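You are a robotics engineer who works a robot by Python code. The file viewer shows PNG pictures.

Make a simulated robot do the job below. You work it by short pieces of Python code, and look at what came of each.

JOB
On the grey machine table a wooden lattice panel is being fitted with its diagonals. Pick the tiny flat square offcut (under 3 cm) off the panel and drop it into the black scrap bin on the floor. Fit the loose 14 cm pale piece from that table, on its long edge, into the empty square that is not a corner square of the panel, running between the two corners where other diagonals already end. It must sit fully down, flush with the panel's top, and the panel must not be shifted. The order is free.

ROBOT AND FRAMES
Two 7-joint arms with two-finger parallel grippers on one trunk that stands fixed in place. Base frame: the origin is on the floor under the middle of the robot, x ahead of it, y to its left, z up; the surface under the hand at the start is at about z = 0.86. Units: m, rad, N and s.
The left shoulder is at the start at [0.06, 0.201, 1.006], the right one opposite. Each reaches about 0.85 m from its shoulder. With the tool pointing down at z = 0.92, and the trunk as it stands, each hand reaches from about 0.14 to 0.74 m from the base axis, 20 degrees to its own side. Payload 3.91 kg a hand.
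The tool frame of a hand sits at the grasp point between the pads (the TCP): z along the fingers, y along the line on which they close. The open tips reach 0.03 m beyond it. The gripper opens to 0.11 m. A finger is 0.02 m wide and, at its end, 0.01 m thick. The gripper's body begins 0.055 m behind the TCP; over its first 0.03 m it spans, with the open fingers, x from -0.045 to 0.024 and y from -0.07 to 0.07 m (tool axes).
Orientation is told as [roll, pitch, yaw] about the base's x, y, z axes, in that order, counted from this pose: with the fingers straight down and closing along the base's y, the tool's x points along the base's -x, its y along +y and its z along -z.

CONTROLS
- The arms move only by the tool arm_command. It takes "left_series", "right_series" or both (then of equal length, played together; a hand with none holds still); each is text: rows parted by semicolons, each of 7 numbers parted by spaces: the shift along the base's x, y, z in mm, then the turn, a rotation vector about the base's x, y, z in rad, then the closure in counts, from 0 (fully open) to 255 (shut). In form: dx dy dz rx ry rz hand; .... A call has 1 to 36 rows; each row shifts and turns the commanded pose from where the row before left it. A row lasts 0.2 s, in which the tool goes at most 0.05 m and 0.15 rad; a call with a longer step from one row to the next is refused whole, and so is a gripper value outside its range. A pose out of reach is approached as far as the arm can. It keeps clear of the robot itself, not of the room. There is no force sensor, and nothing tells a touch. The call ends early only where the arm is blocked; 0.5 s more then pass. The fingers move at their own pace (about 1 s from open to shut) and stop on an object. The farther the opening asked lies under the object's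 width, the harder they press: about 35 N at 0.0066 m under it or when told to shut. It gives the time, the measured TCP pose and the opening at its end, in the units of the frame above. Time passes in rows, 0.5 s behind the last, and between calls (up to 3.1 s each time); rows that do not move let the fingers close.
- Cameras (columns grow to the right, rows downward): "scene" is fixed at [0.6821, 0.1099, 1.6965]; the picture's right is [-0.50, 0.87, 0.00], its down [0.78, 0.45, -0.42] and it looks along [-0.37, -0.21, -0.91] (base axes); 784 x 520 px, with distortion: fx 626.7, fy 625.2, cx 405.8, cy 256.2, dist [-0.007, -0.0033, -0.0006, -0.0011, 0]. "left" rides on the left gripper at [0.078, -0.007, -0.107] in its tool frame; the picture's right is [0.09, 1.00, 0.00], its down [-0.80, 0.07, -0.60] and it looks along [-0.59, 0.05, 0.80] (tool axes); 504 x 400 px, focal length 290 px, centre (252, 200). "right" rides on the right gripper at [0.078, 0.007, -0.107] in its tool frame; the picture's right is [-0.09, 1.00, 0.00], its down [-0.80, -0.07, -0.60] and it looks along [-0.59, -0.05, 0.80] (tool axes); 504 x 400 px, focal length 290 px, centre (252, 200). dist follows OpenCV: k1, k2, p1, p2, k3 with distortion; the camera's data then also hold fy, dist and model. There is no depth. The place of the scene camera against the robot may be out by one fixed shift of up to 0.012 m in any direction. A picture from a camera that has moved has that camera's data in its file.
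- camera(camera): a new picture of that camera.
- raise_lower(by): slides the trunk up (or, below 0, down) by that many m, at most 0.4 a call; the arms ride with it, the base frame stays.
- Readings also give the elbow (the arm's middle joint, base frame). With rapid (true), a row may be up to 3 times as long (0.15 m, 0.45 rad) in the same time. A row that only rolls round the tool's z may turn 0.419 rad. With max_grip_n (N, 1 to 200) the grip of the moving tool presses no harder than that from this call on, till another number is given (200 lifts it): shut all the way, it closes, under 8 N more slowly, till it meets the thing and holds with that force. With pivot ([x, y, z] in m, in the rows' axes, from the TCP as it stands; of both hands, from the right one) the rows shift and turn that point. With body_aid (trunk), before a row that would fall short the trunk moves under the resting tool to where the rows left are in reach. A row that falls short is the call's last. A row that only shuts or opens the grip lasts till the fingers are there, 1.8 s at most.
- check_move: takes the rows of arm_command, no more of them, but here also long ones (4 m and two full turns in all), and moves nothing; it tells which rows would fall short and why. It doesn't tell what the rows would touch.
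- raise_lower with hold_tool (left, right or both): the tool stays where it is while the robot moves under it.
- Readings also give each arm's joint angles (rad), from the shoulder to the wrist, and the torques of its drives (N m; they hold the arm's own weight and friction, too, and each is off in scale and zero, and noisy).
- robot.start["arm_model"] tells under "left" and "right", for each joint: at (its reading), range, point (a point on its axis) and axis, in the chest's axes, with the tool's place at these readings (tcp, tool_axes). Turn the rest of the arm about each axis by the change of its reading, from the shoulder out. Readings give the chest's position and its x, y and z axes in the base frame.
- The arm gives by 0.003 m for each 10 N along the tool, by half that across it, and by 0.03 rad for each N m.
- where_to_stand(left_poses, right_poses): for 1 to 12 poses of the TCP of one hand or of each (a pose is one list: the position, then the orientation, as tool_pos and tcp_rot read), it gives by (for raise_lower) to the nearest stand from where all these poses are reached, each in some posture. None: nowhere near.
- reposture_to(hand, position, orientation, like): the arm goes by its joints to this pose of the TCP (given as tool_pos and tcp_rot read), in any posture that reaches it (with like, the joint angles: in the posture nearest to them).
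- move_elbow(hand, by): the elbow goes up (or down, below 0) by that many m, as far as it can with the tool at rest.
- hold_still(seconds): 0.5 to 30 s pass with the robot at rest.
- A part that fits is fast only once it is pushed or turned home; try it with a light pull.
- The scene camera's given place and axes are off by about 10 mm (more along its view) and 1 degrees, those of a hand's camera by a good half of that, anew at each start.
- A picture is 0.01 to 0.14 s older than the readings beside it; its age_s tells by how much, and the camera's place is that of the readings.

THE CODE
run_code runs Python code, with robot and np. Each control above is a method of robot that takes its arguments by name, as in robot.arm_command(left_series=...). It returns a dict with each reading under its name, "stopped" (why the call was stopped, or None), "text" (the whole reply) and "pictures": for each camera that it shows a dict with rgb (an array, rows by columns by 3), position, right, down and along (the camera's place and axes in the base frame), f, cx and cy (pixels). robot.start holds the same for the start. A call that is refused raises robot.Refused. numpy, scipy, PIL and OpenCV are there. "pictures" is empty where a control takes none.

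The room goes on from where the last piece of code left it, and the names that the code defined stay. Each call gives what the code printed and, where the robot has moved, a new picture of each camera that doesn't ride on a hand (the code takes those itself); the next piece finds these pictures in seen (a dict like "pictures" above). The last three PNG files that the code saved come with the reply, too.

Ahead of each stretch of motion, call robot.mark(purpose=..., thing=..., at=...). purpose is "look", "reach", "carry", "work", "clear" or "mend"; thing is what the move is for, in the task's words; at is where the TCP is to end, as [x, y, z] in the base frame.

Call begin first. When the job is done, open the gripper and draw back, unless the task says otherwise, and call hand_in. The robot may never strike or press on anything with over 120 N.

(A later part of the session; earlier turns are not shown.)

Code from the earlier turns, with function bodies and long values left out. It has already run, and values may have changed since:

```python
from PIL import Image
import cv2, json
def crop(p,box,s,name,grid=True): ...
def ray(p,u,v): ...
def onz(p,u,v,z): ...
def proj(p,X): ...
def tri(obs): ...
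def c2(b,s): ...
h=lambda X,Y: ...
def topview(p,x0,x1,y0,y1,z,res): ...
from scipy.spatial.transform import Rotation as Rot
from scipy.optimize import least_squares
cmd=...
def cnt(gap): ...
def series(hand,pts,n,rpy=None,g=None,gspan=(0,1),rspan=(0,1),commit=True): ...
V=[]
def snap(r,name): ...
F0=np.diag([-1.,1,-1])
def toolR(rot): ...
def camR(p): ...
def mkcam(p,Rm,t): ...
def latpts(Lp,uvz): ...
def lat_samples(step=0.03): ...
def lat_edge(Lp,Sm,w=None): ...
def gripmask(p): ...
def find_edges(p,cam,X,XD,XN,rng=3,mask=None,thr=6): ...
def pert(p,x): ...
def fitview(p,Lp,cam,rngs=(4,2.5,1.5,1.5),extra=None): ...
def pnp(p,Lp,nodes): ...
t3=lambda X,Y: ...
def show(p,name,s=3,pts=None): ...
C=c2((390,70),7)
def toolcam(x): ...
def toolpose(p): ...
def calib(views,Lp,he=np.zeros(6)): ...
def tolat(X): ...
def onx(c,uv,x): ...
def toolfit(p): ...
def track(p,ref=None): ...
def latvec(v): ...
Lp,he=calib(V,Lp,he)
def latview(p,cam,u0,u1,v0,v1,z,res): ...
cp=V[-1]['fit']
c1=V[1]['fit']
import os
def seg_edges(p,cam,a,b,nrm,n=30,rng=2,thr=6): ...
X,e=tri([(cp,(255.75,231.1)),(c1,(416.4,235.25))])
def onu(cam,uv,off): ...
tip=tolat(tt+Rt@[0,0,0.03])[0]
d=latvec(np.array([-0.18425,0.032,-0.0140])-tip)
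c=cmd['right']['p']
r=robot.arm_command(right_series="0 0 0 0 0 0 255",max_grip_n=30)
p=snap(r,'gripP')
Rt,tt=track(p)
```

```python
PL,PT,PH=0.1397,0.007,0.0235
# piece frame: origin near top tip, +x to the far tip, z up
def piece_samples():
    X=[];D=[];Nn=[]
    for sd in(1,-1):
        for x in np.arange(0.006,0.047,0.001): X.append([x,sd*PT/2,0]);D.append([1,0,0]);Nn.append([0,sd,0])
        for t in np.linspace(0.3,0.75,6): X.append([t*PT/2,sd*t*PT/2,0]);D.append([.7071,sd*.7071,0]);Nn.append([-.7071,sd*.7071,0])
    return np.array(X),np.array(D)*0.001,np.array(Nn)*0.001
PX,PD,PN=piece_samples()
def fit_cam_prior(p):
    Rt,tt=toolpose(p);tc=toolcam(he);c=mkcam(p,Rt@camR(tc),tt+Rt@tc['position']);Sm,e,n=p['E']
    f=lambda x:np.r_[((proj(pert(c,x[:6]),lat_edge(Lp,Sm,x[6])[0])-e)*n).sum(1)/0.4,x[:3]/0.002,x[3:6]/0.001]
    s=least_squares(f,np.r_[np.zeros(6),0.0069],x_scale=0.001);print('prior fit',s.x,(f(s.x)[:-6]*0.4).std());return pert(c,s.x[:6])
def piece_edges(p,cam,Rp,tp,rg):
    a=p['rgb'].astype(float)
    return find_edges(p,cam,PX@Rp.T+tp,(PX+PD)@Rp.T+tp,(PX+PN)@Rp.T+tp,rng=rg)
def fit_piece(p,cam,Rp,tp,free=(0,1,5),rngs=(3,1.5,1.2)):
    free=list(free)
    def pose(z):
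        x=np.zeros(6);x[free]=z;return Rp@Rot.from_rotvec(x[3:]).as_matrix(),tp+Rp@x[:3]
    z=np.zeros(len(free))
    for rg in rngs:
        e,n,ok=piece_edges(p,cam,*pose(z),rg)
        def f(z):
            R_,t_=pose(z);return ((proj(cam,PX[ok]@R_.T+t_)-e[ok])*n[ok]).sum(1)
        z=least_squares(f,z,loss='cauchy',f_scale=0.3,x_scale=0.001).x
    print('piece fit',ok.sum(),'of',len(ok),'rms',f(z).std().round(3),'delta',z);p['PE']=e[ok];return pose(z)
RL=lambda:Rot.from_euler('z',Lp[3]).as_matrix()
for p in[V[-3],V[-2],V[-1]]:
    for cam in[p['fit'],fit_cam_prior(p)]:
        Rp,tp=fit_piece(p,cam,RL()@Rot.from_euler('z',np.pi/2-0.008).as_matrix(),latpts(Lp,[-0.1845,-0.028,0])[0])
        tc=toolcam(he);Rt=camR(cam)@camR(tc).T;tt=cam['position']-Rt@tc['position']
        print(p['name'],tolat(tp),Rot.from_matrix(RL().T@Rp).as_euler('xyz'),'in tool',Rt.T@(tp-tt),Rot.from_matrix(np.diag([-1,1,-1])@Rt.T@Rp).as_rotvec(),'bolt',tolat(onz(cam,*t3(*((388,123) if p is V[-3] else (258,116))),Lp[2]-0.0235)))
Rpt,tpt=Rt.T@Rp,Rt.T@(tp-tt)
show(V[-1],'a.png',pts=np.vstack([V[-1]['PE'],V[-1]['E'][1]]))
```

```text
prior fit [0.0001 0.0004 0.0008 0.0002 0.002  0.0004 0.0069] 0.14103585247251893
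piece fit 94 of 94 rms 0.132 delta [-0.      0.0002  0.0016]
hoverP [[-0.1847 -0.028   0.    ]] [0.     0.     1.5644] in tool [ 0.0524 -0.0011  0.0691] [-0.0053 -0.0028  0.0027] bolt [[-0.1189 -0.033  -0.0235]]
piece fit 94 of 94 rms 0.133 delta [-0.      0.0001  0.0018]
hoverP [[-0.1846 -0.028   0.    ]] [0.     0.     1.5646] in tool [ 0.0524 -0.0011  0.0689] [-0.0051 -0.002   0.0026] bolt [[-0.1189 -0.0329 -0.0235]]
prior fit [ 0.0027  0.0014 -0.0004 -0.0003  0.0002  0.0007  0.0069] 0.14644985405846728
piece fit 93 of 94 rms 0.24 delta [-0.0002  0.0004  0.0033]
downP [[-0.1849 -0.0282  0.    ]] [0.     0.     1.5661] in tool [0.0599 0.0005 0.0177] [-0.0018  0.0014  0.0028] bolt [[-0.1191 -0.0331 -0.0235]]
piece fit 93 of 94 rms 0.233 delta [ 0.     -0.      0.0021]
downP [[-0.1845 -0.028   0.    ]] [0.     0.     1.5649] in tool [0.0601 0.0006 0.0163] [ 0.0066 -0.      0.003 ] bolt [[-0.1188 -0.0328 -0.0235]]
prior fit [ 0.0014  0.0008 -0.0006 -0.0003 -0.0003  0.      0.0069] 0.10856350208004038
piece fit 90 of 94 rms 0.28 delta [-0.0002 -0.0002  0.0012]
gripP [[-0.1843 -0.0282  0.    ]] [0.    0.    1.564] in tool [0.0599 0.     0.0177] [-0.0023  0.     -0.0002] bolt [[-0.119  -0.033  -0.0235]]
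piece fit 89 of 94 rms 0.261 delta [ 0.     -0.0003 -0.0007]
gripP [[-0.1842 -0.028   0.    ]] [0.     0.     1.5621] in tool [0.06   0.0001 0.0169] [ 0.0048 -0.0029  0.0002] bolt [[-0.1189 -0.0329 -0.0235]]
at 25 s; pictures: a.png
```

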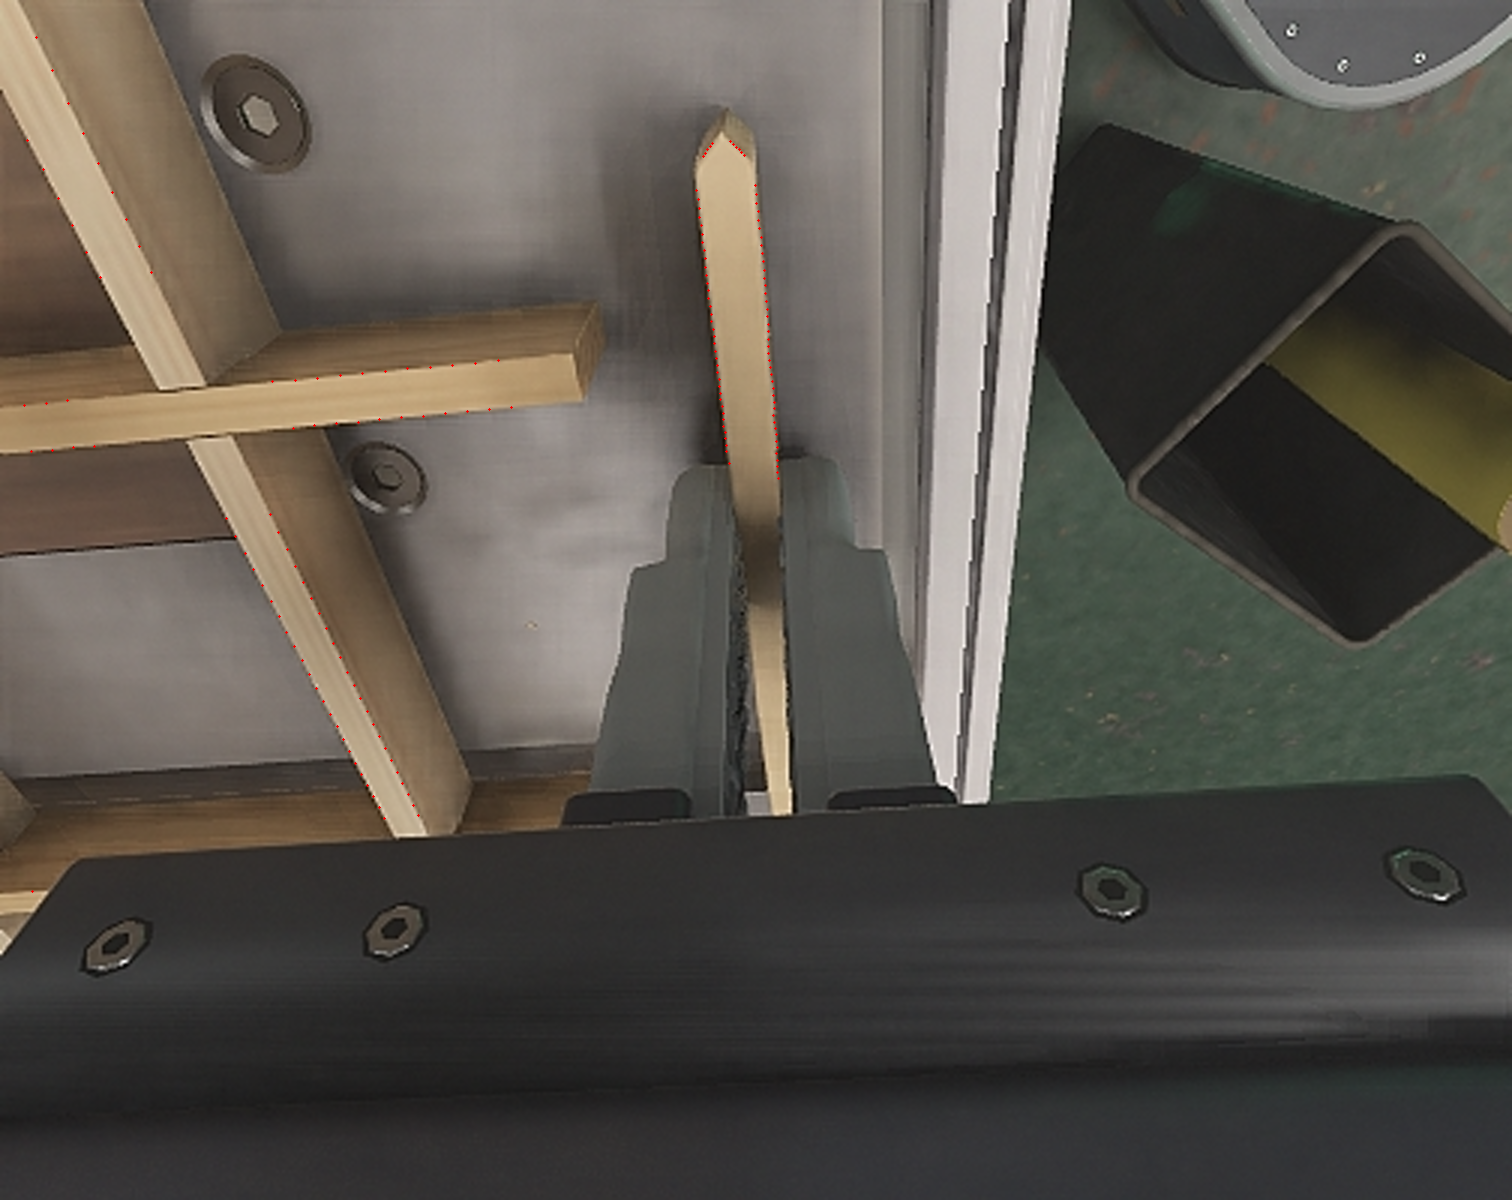

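```python
Rpt=np.diag([-1.,1,-1])@Rot.from_rotvec([0.002,-0.002,0.0002]).as_matrix();tpt=np.array([0.060,0.0001,0.017])
BW=0.007
def slot():
    a=Lp[4];return RL()@Rot.from_euler('z',np.pi/4).as_matrix(),latpts(Lp,[-a+BW/2,-a+BW/2,0])[0],(a-BW)*2**.5
RS,tS,DL=slot();print(tS,DL)
FARB=np.array([PL,0,-PH]);NEARB=np.array([0,0,-PH])
def tool_for(farb,pitch,yaw=0):
    Rp=RS@Rot.from_euler('xyz',[0,pitch,yaw]).as_matrix();tp=tS+RS@np.array(farb)-Rp@FARB
    Rt=Rp@Rpt.T;return Rt,tp-Rt@tpt
def status(p,refit=True):
    global Rpt,tpt
    Rt,tt=track(p)
    Rp,tp=fit_piece(p,p['fit'],Rt@Rpt,tt+Rt@tpt)
    if refit: Rpt,tpt=Rt.T@Rp,Rt.T@(tp-tt)
    nb=RS.T@(tp+Rp@NEARB-tS);fb=RS.T@(tp+Rp@FARB-tS)-[DL,0,0]
    print('near bottom tip mm',nb*1000,' far bottom tip mm (from far corner)',fb*1000,' rpy',Rot.from_matrix(RS.T@Rp).as_euler('xyz'))
    p['Rp'],p['tp']=Rp,tp
    return nb,fb
Rt,tt=tool_for([DL-0.0028,0,0.007],0.058);rpy=Rot.from_matrix(Rt@F0).as_euler('xyz');print(tt,rpy)
c=cmd['right']['p'];tg=tt+[-0.0005,-0.001,-0.001]
path=[c+[0,0,0.028],c+[0.002,-0.025,0.052],[tg[0]-0.002,tg[1]+0.025,0.951],tg+[0,0,0.012],tg]
robot.mark(purpose='carry',thing='loose 14 cm pale piece',at=list(tool_for([DL-0.0003,0,-PH],0)[1]))
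rs=series('right',path,14,rpy=rpy,rspan=(0.15,0.88));print(rs)
r=robot.arm_command(right_series=rs);print(r['stopped'],r['right_finger_gap'],r['right_joint angles'],r['right_joint torques'])
p=snap(r,'over');status(p)
```

```text
[ 0.4487 -0.311   0.8801] 0.14037441814748072
[ 0.5091 -0.3105  0.932 ] [-0.002   0.06    0.0094]
0.000 0.000 5.253 -0.00000 0.00000 -0.00000 255;0.000 0.000 10.661 -0.00000 0.00000 -0.00000 255;0.004 -0.062 13.150 -0.00000 0.00000 -0.00000 255;0.797 -10.930 15.882 -0.00273 0.00648 -0.08752 255;1.485 -16.619 7.321 -0.00297 0.00705 -0.09521 255;2.613 -16.231 1.334 -0.00297 0.00705 -0.09521 255;3.776 -17.804 1.008 -0.00297 0.00705 -0.09521 255;4.278 -18.727 0.712 -0.00297 0.00705 -0.09521 255;4.117 -19.000 0.446 -0.00297 0.00705 -0.09521 255;3.294 -18.623 0.209 -0.00297 0.00705 -0.09521 255;2.077 -19.650 -1.143 -0.00297 0.00705 -0.09521 255;1.028 -13.881 -5.465 -0.00076 0.00180 -0.02429 255;0.037 -0.535 -7.746 -0.00000 0.00000 -0.00000 255;0.000 0.000 -5.627 -0.00000 0.00000 -0.00000 255
None 0.006 [-0.051, 0.565, -0.257, 1.433, -0.243, 1.168, -0.072] [-5.07, -12.78, 1.88, -5.44, 0.13, -0.05, -0.2]
over 309 285 rms 0.103 w 0.00696
fit tcp [ 0.5091 -0.3089  0.9346] [-0.0061  0.0603  0.0112] 
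read    [ 0.5096 -0.3103  0.9329] [-0.005  0.06   0.011] 
cam     [ 0.5099 -0.3099  0.9329] [-0.0056  0.0624  0.0118] 
cmd     [ 0.5086 -0.3115  0.931 ] [-0.002   0.06    0.0094]
piece fit 92 of 94 rms 0.349 delta [-0.     -0.0001  0.0022]
near bottom tip mm [-1.9327  1.3009 17.6909]  far bottom tip mm (from far corner) [-2.8456  1.8591  9.5519]  rpy [-0.004   0.0583  0.004 ]
at 28 s; pictures: scene, r.png
```

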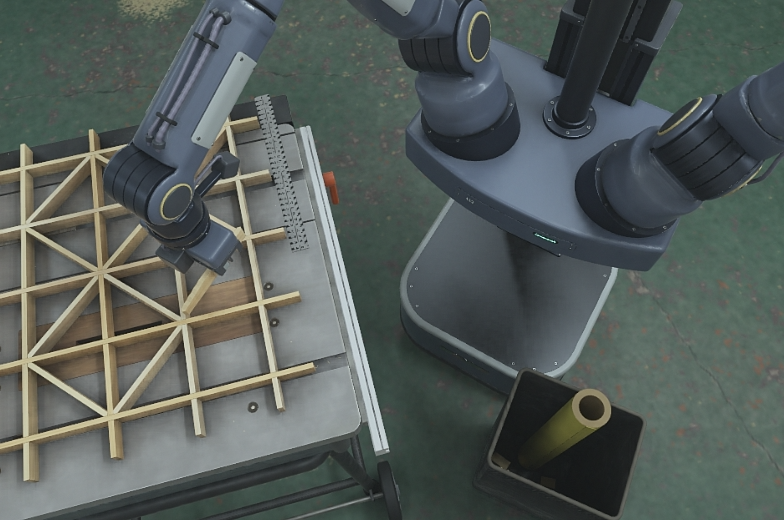

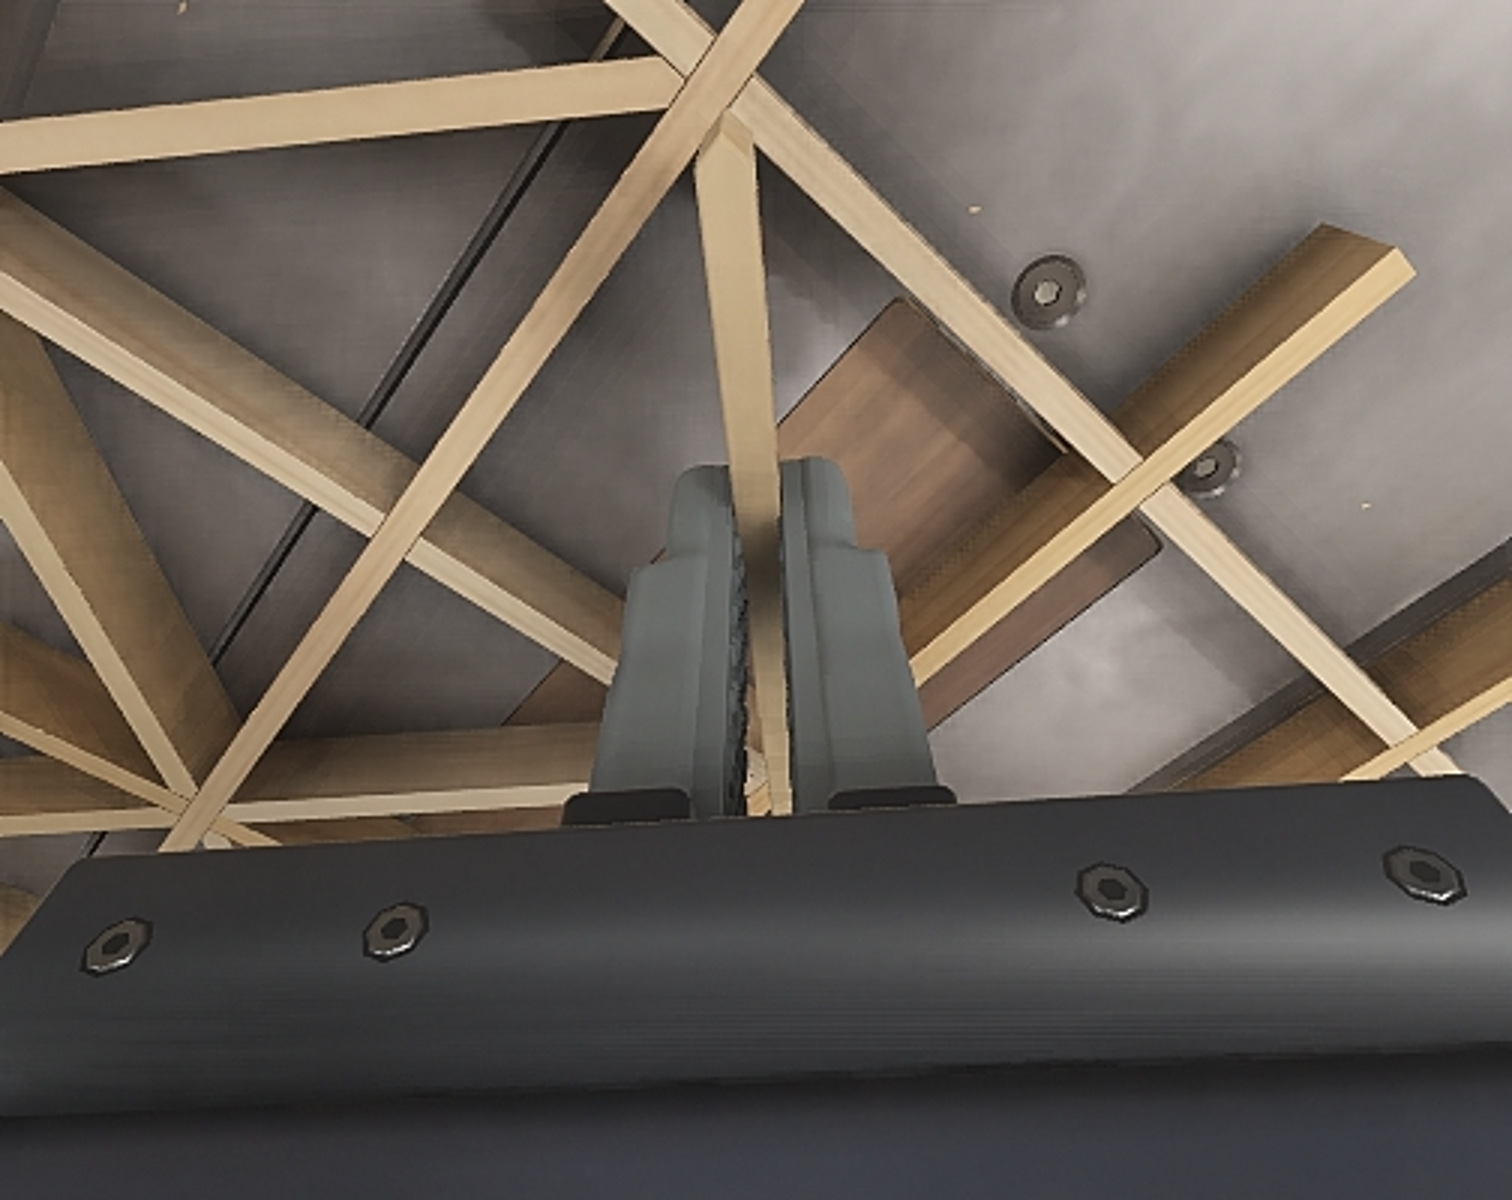

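```python
tc=toolcam(he)
def edge_y(p,xs,sd,z=0.0):
    X=np.c_[xs,np.full(len(xs),sd*PT/2),np.full(len(xs),z)]
    R0=np.diag([-1.,1,-1])@Rot.from_rotvec([0.002,-0.002,0.0]).as_matrix();t0=np.array([0.060,0.0,0.017])
    W=lambda X:X@R0.T+t0
    e,n,ok=find_edges(p,tc,W(X),W(X+[0.001,0,0]),W(X+[0,sd*0.001,0]),rng=1.8)
    out=[]
    for q in e:
        o,d=ray(tc,*q);o=R0.T@(o-t0);d=R0.T@d;out.append(o+d*(z-o[2])/d[2])
    return np.array(out),ok
for p in V[-2:]:
    for sd in(1,-1):
        for x0,x1 in[(0.008,0.02),(0.02,0.033),(0.033,0.046),(0.08,0.1)]:
            Q,ok=edge_y(p,np.linspace(x0,x1,25),sd);print(p['name'],sd,x0,x1,ok.sum(),(Q[ok,1].mean()*1000).round(3) if ok.any() else None,(Q[ok,1].std()*1000).round(3) if ok.any() else None)
crop(V[-2],(222,22,262,72),14,'a.png');crop(V[-1],(222,22,262,72),14,'b.png');crop(V[-1],(235,225,275,275),14,'c.png')
Image.fromarray(np.hstack([np.array(Image.open(n)) for n in['a.png','b.png','c.png']])).save('a.png');os.remove('c.png')
show(V[-1],'b.png',pts=np.vstack([V[-1]['PE'],V[-1]['E'][1]]))
```

```text
gripP 1 0.008 0.02 25 3.786 0.073
gripP 1 0.02 0.033 25 3.77 0.103
gripP 1 0.033 0.046 25 3.674 0.11
gripP 1 0.08 0.1 0 None None
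gripP -1 0.008 0.02 25 -3.538 0.051
gripP -1 0.02 0.033 25 -3.529 0.051
gripP -1 0.033 0.046 20 -3.539 0.056
gripP -1 0.08 0.1 25 -3.458 0.113
over 1 0.008 0.02 25 3.793 0.066
over 1 0.02 0.033 25 3.753 0.116
over 1 0.033 0.046 25 3.669 0.192
over 1 0.08 0.1 0 None None
over -1 0.008 0.02 25 -3.512 0.049
over -1 0.02 0.033 25 -3.446 0.045
over -1 0.033 0.046 25 -3.363 0.1
over -1 0.08 0.1 22 -3.354 0.17
at 28 s; pictures: a.png, b.png
```

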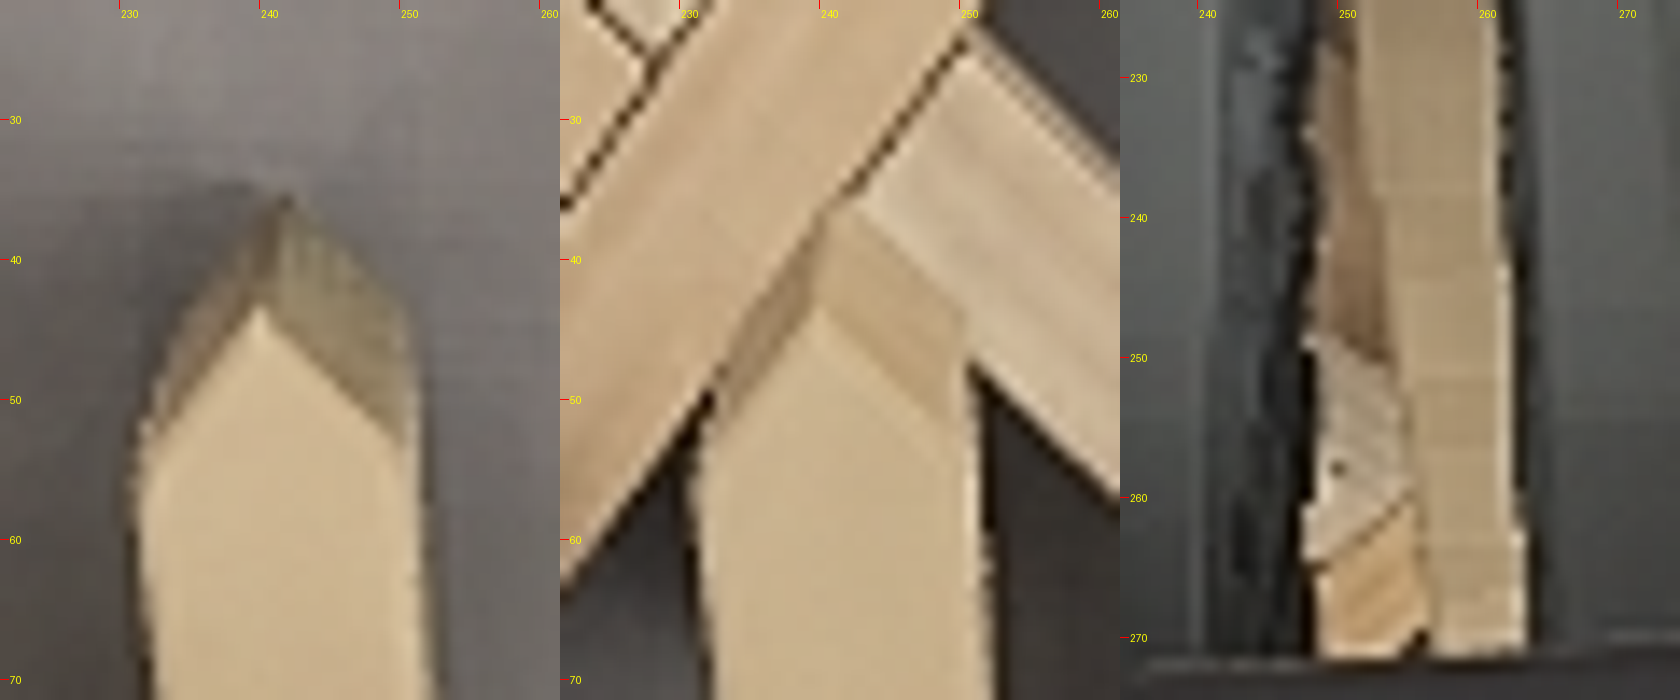

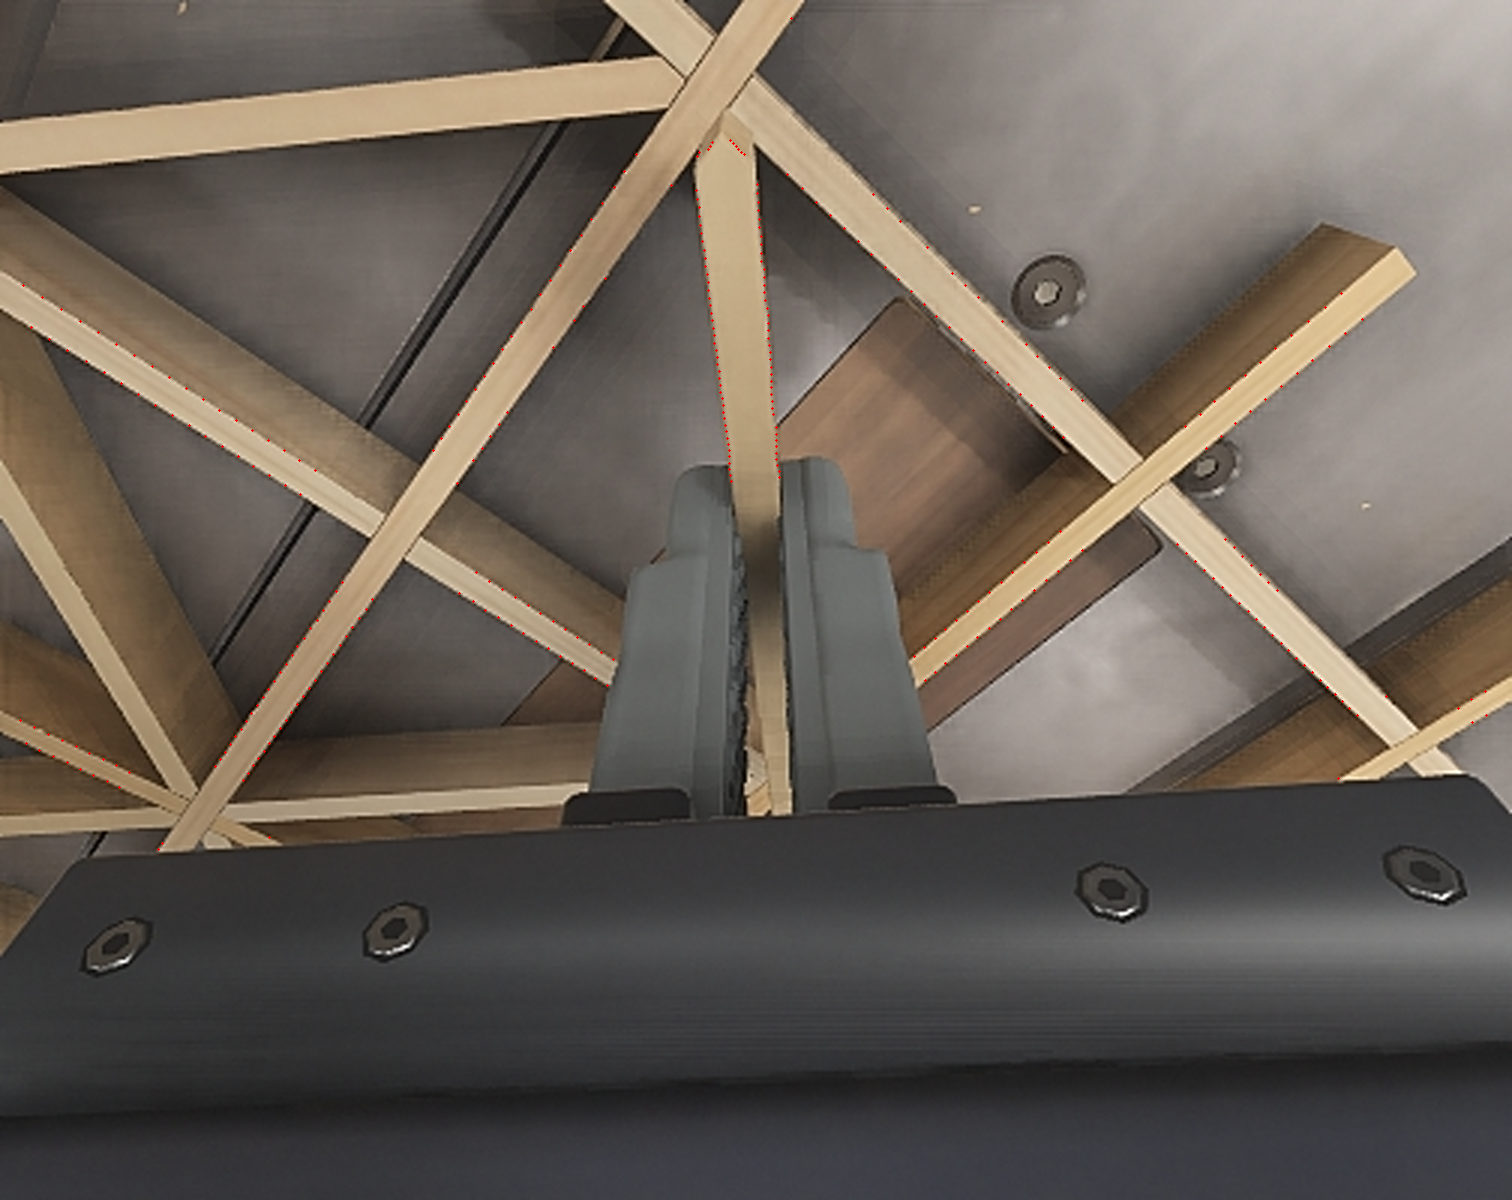

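```python
Rpt=np.diag([-1.,1,-1])@Rot.from_rotvec([0.002,-0.002,0.001]).as_matrix();tpt=np.array([0.060,0.0,0.017])
print(proj(tc,[tpt,tpt+Rpt@NEARB,tpt+Rpt@[0.0035,0.0035,-PH],tpt+Rpt@[0.0035,-0.0035,-PH]]))
def status(p):
    Rt,tt=track(p);Rp,tp=Rt@Rpt,tt+Rt@tpt
    nb=RS.T@(tp+Rp@NEARB-tS);fb=RS.T@(tp+Rp@FARB-tS)-[DL,0,0]
    print('near bottom tip mm',(nb*1000).round(2),' far bottom tip mm (from far corner)',(fb*1000).round(2),' rpy',Rot.from_matrix(RS.T@Rp).as_euler('xyz'))
    p['Rp'],p['tp']=Rp,tp
    for sd,x0,x1 in[(1,0.008,0.03),(-1,0.008,0.03),(-1,0.03,0.046),(-1,0.08,0.1)]:
        Q,ok=edge_y(p,np.linspace(x0,x1,25),sd);print(' edge',sd,x0,ok.sum(),(Q[ok,1].mean()*1000).round(2) if ok.any() else None,end=';')
    print();crop(p,(212,12,272,82),14,'a.png')
    return nb,fb
def goto_piece(farb,pitch,yaw=0,n=4,via=None,gain_rot=1.0):
    Rt0,tt0=toolfit(V[-1]);Rt1,tt1=tool_for(farb,pitch,yaw)
    d=tt1-tt0;dr=Rot.from_matrix(Rt1@Rt0.T).as_rotvec()*gain_rot;c=cmd['right']['p'];print('move',d*1000,dr)
    pts=[c+d] if via is None else [c+d*np.array(via),c+d]
    r=robot.arm_command(right_series=series('right',pts,n,rpy=(Rot.from_rotvec(dr)*cmd['right']['R']).as_euler('xyz')))
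    print(r['stopped'],r['right_finger_gap'],r['right_joint torques']);return r
status(V[-1])
r=goto_piece([DL-0.0025,0,-0.004],0.058,n=5,via=[0.95,0.95,0.55])
p=snap(r,'farin');status(p)
```

```text
[[239.5289  43.6616]
 [241.3473  34.8634]
 [250.4522  43.4402]
 [234.0543  45.0563]]
over 309 285 rms 0.103 w 0.00696
fit tcp [ 0.5091 -0.3089  0.9346] [-0.0061  0.0603  0.0112] 
read    [ 0.5096 -0.3103  0.9329] [-0.005  0.06   0.011] 
cam     [ 0.5099 -0.3099  0.9329] [-0.0056  0.0624  0.0118] 
cmd     [ 0.5086 -0.3115  0.931 ] [-0.002   0.06    0.0094]
near bottom tip mm [-1.9   1.26 17.69]  far bottom tip mm (from far corner) [-2.81  1.62  9.55]  rpy [-0.004   0.0583  0.0026]
 edge 1 0.008 25 3.8; edge -1 0.008 25 -3.48; edge -1 0.03 25 -3.37; edge -1 0.08 22 -3.35;
move [  0.314   -1.5815 -13.5731] [ 0.004  -0.0002 -0.0028]
None 0.006 [-5.47, -12.6, 1.79, -5.87, -0.01, -0.09, -0.1]
farin 291 291 rms 0.158 w 0.00701
fit tcp [ 0.51   -0.3103  0.9195] [0.0024 0.063  0.012 ] 
read    [ 0.5093 -0.3113  0.9185] [0.002 0.062 0.011] 
cam     [ 0.5087 -0.3112  0.9185] [0.0021 0.0646 0.0123] 
cmd     [ 0.5089 -0.3131  0.9174] [0.002  0.0597 0.0068]
near bottom tip mm [-1.07  0.13  2.78]  far bottom tip mm (from far corner) [-2.    0.6  -5.74]  rpy [0.0044 0.061  0.0034]
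 edge 1 0.008 25 3.78; edge -1 0.008 25 -3.51; edge -1 0.03 25 -3.47; edge -1 0.08 25 -3.42;
at 30 s; pictures: scene, r.png, a.png
```

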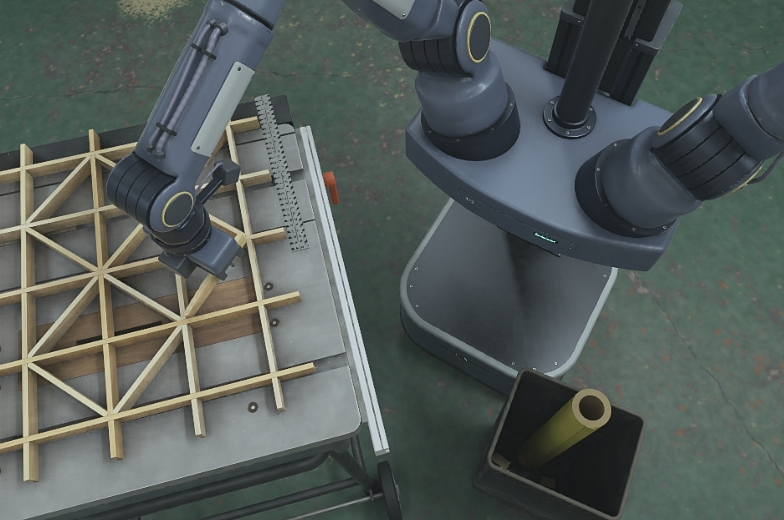

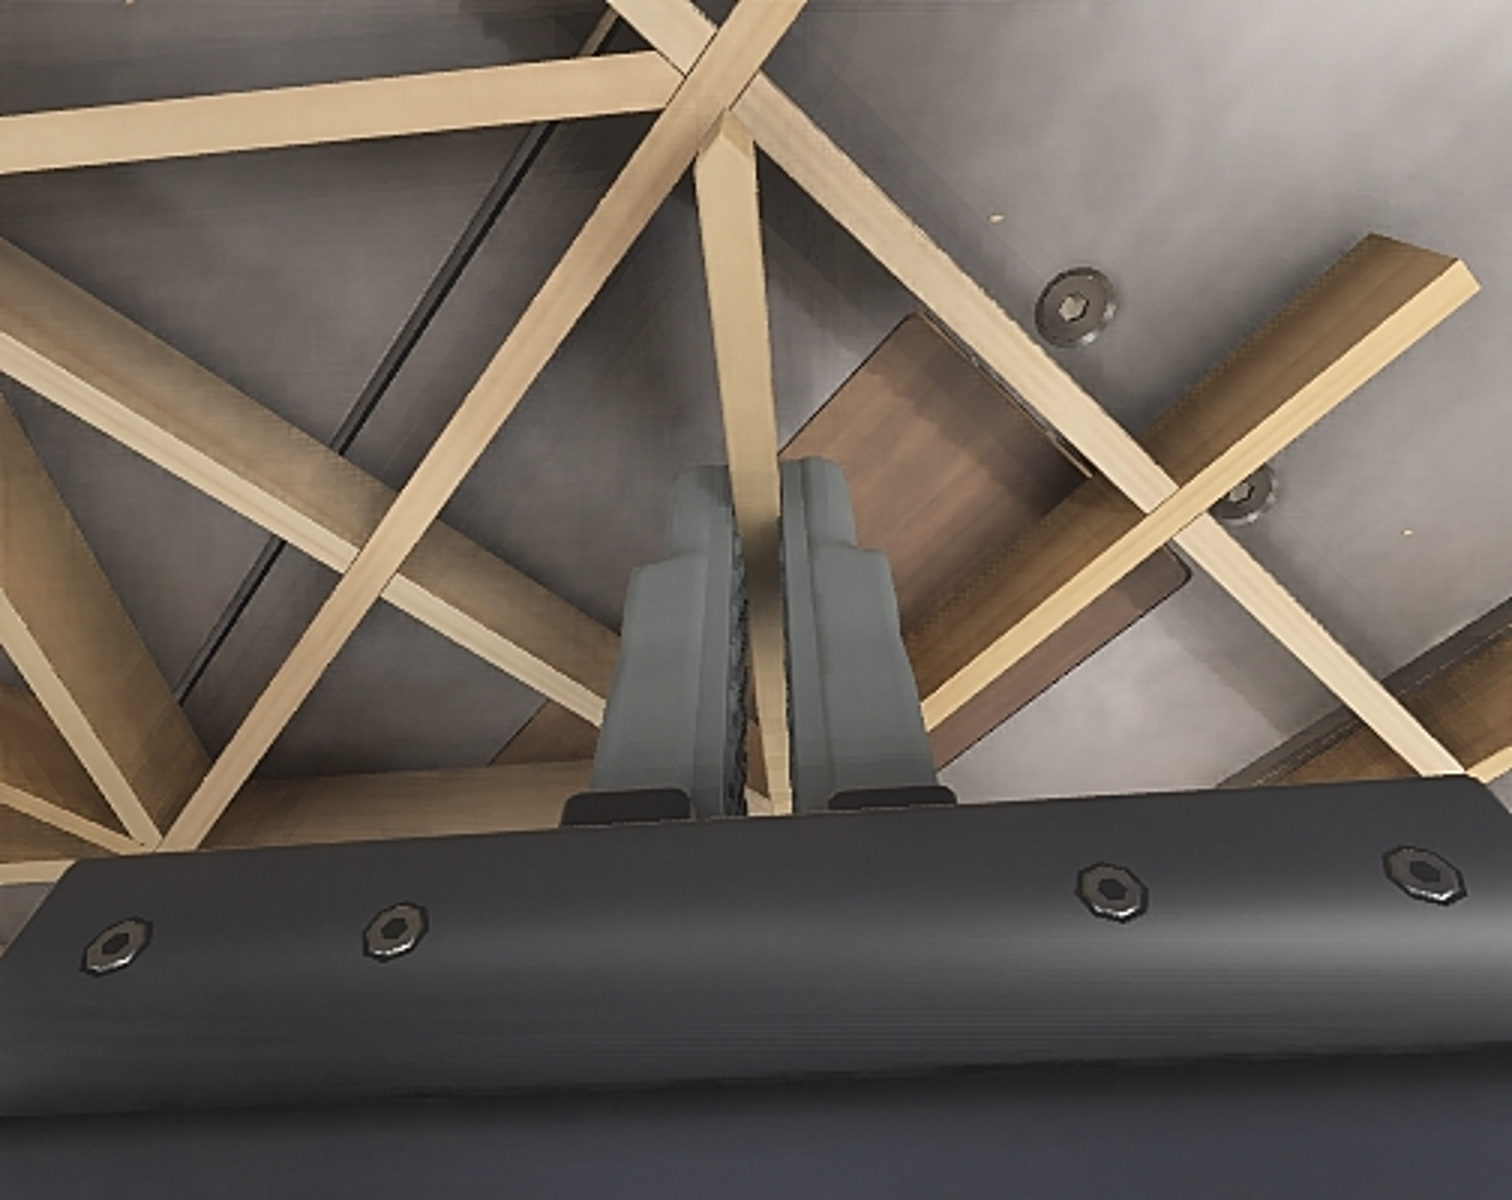

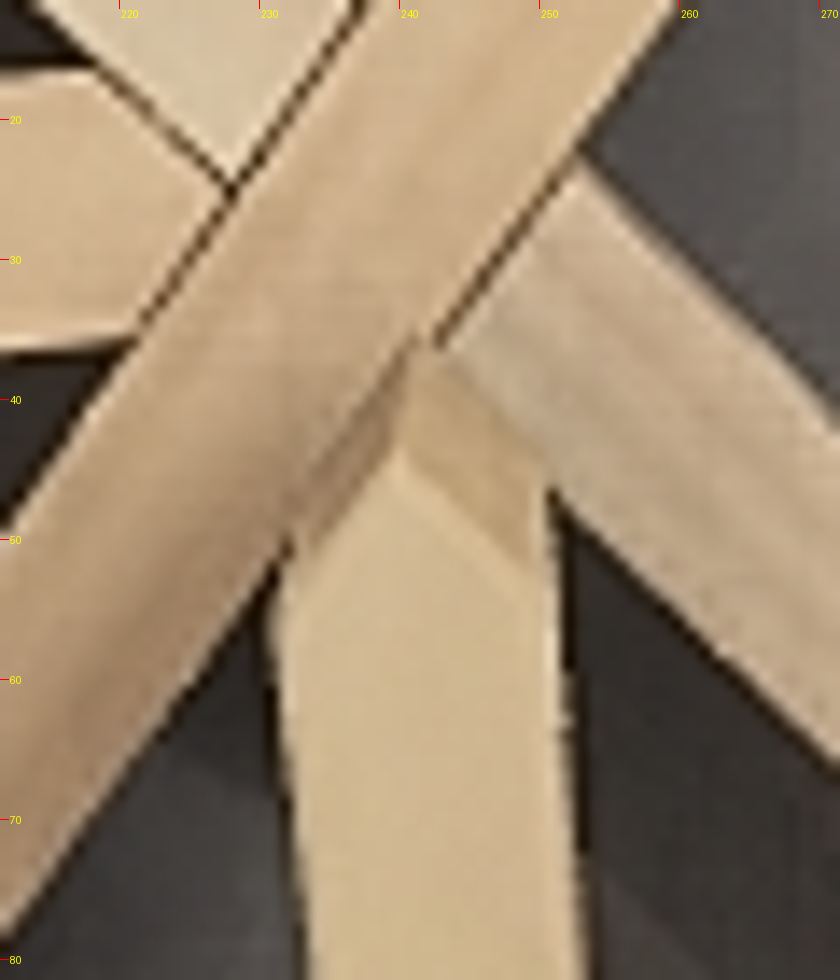

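```python
r=goto_piece([DL-0.0004,0,-0.0038],0.042,yaw=0.0005,n=3)
p=snap(r,'seat');status(p)
```

```text
move [ 0.7574 -0.1913  0.4684] [-0.0042 -0.019  -0.0026]
None 0.006 [-5.17, -12.22, 1.36, -5.88, 0.02, -0.13, -0.16]
seat 287 270 rms 0.168 w 0.00701
fit tcp [ 0.5097 -0.3116  0.9186] [0.0033 0.045  0.0038] 
read    [ 0.5108 -0.3114  0.9197] [-0.004  0.041  0.002] 
cam     [ 0.5111 -0.3122  0.9181] [-0.0044  0.0425  0.0047] 
cmd     [ 0.5097 -0.3133  0.9179] [-0.0023  0.0407  0.004 ]
near bottom tip mm [-0.75 -0.61  0.79]  far bottom tip mm (from far corner) [-1.56 -1.28 -5.22]  rpy [ 0.0053  0.043  -0.0048]
 edge 1 0.008 25 3.78; edge -1 0.008 25 -3.52; edge -1 0.03 25 -3.48; edge -1 0.08 23 -3.39;
at 31 s; pictures: scene, r.png, a.png
```

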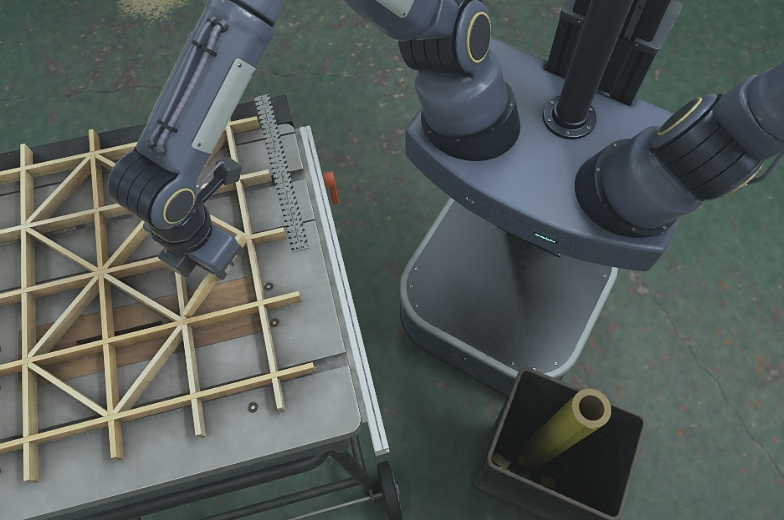

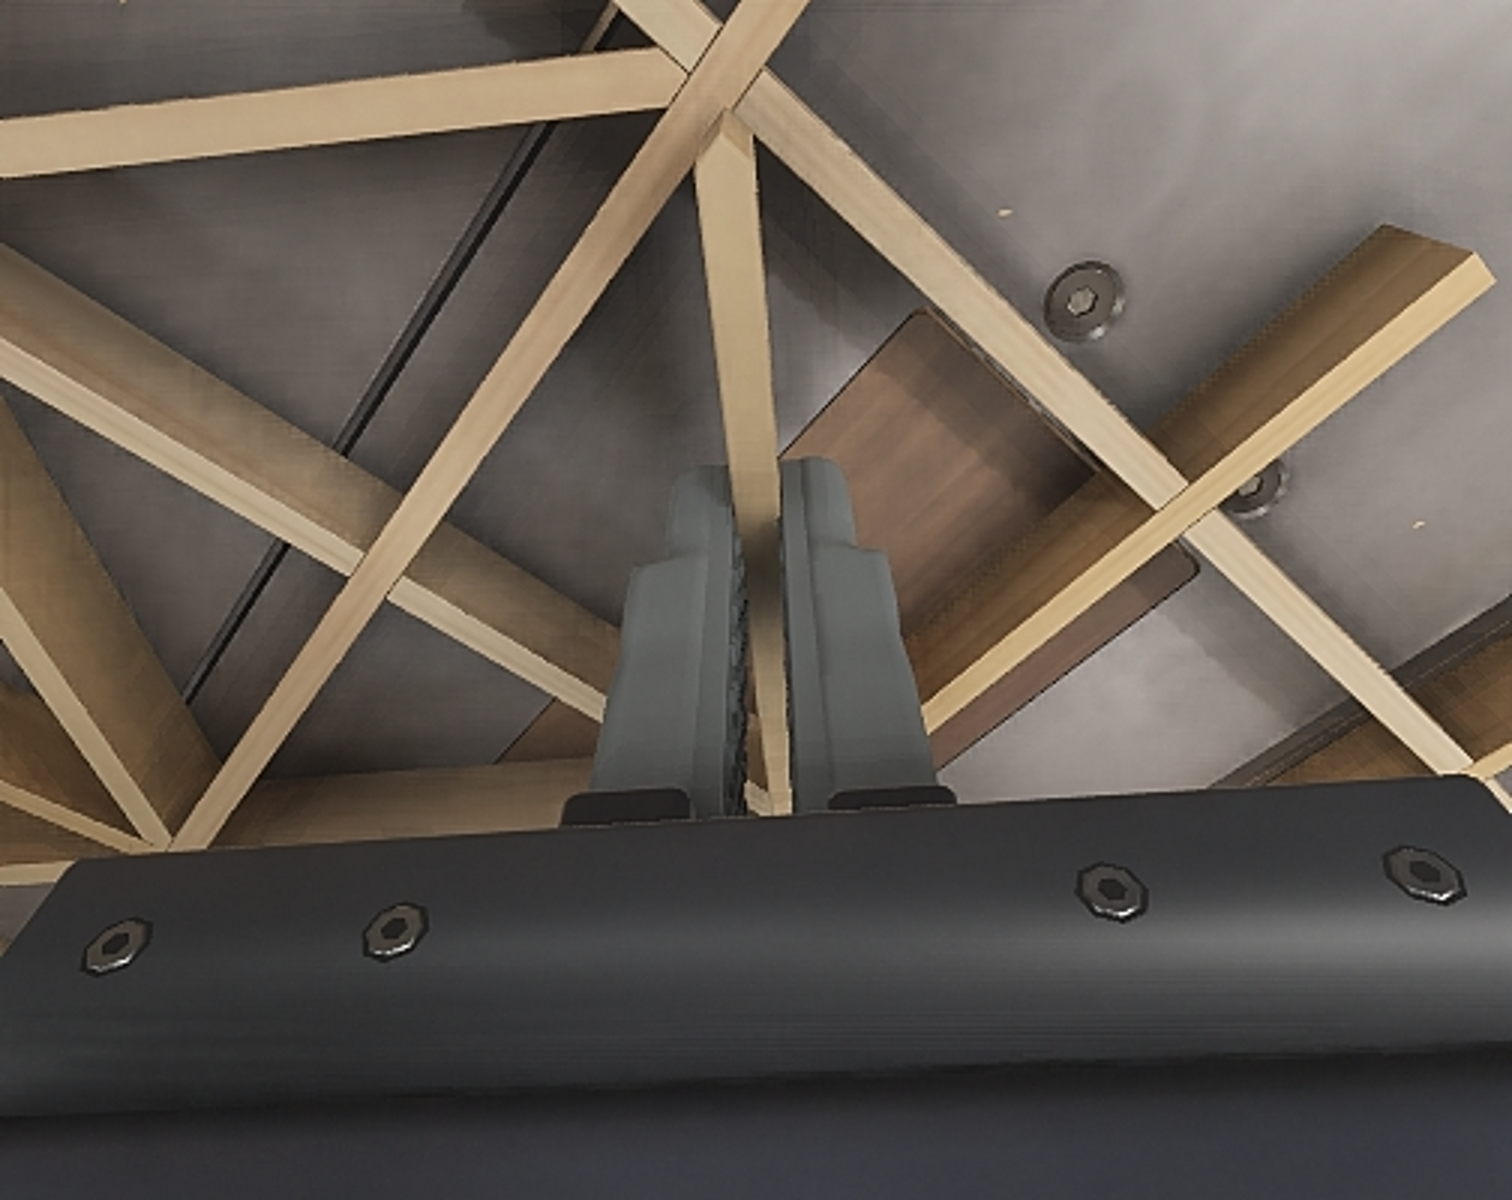

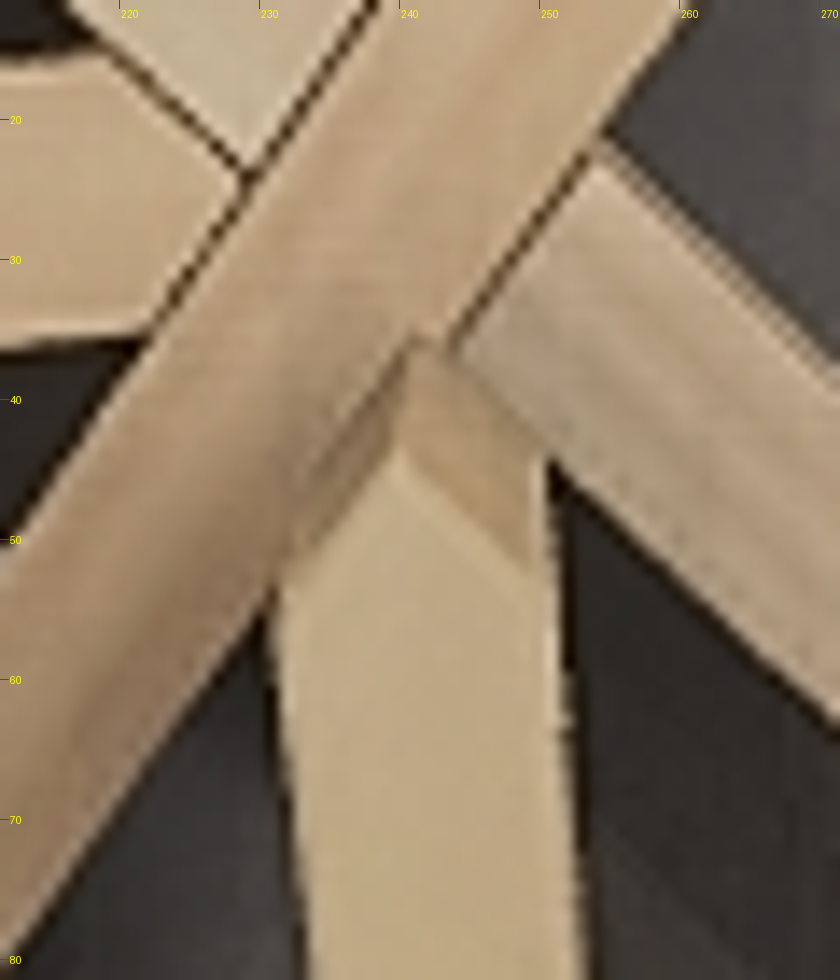

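```python
LS=lat_samples(0.012)
def fitview2(p,cam,rngs=(2.5,1.5,1.2),verbose=True):
    m=gripmask(p);w=0.00695
    pm=np.zeros(m.shape,np.uint8);cv2.fillPoly(pm,[np.array([[226,28],[256,28],[268,275],[243,275]])],1);m=m|(pm>0)
    for rg in rngs:
        X,XD,XN=lat_edge(Lp,LS,w);e,n,ok=find_edges(p,cam,X,XD,XN,rng=rg,mask=m)
        sw=((proj(cam,X-[0,0,PH])-proj(cam,X))*n).sum(1)
        ok&=~((sw>0.1)&(sw<3.5))
        vis=(sw>0).astype(float)
        f=lambda x:((proj(pert(cam,x),lat_edge(Lp,LS[ok],0.00695)[0])-e[ok])*n[ok]).sum(1)+x[6]+x[7]*vis[ok]
        s=least_squares(f,np.zeros(8),loss='cauchy',f_scale=0.25,x_scale=[.001]*6+[1,1]);cam=pert(cam,s.x)
    res=f(np.r_[np.zeros(6),s.x[6:]]);good=np.abs(res)<0.6
    p['E']=(LS[ok][good],e[ok][good],n[ok][good]);p['fit']=cam
    if verbose: print(p['name'],ok.sum(),good.sum(),'rms',res[good].std().round(3),'bias',s.x[6:])
    return cam
def track(p):
    Rt,tt=toolpose(p);tc=toolcam(he)
    c=fitview(p,Lp,mkcam(p,Rt@camR(tc),tt+Rt@tc['position']),rngs=(4,2.5));fitview2(p,c)
    Rt,tt=toolfit(p);print('fit tcp',tt,Rot.from_matrix(Rt@F0).as_euler('xyz'),'\nread   ',p['tcp'],p['rot'],'\ncam    ',toolpose(p)[1],Rot.from_matrix(toolpose(p)[0]@F0).as_euler('xyz'),'\ncmd    ',p['cmd']['p'],p['cmd']['R'].as_euler('xyz'))
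    return Rt,tt
for p in V[-3:]: status(p)
show(V[-1],'b.png')
```

```text
over 782 725 rms 0.103 w 0.00696
over 665 665 rms 0.083 bias [ 0.0311 -0.1172]
fit tcp [ 0.5091 -0.3089  0.9346] [-0.0059  0.0603  0.0115] 
read    [ 0.5096 -0.3103  0.9329] [-0.005  0.06   0.011] 
cam     [ 0.5099 -0.3099  0.9329] [-0.0056  0.0624  0.0118] 
cmd     [ 0.5086 -0.3115  0.931 ] [-0.002   0.06    0.0094]
near bottom tip mm [-1.9   1.23 17.75]  far bottom tip mm (from far corner) [-2.81  1.62  9.61]  rpy [-0.0038  0.0583  0.0028]
 edge 1 0.008 25 3.8; edge -1 0.008 25 -3.48; edge -1 0.03 25 -3.37; edge -1 0.08 22 -3.35;
farin 729 729 rms 0.152 w 0.00702
farin 611 611 rms 0.079 bias [ 0.0267 -0.1151]
fit tcp [ 0.51   -0.3102  0.9196] [0.0018 0.064  0.0119] 
read    [ 0.5093 -0.3113  0.9185] [0.002 0.062 0.011] 
cam     [ 0.5087 -0.3112  0.9185] [0.0021 0.0646 0.0123] 
cmd     [ 0.5089 -0.3131  0.9174] [0.002  0.0597 0.0068]
near bottom tip mm [-1.11  0.2   2.94]  far bottom tip mm (from far corner) [-2.06  0.66 -5.71]  rpy [0.0039 0.062  0.0032]
 edge 1 0.008 25 3.78; edge -1 0.008 25 -3.51; edge -1 0.03 25 -3.47; edge -1 0.08 25 -3.42;
seat 725 682 rms 0.164 w 0.007
seat 608 608 rms 0.082 bias [ 0.0179 -0.1074]
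fit tcp [ 0.5097 -0.3115  0.9187] [0.0029 0.0457 0.0039] 
read    [ 0.5108 -0.3114  0.9197] [-0.004  0.041  0.002] 
cam     [ 0.5111 -0.3122  0.9181] [-0.0044  0.0425  0.0047] 
cmd     [ 0.5097 -0.3133  0.9179] [-0.0023  0.0407  0.004 ]
near bottom tip mm [-0.8  -0.56  0.92]  far bottom tip mm (from far corner) [-1.61 -1.23 -5.18]  rpy [ 0.005   0.0437 -0.0047]
 edge 1 0.008 25 3.78; edge -1 0.008 25 -3.52; edge -1 0.03 25 -3.48; edge -1 0.08 23 -3.39;
at 31 s; pictures: a.png, b.png
```

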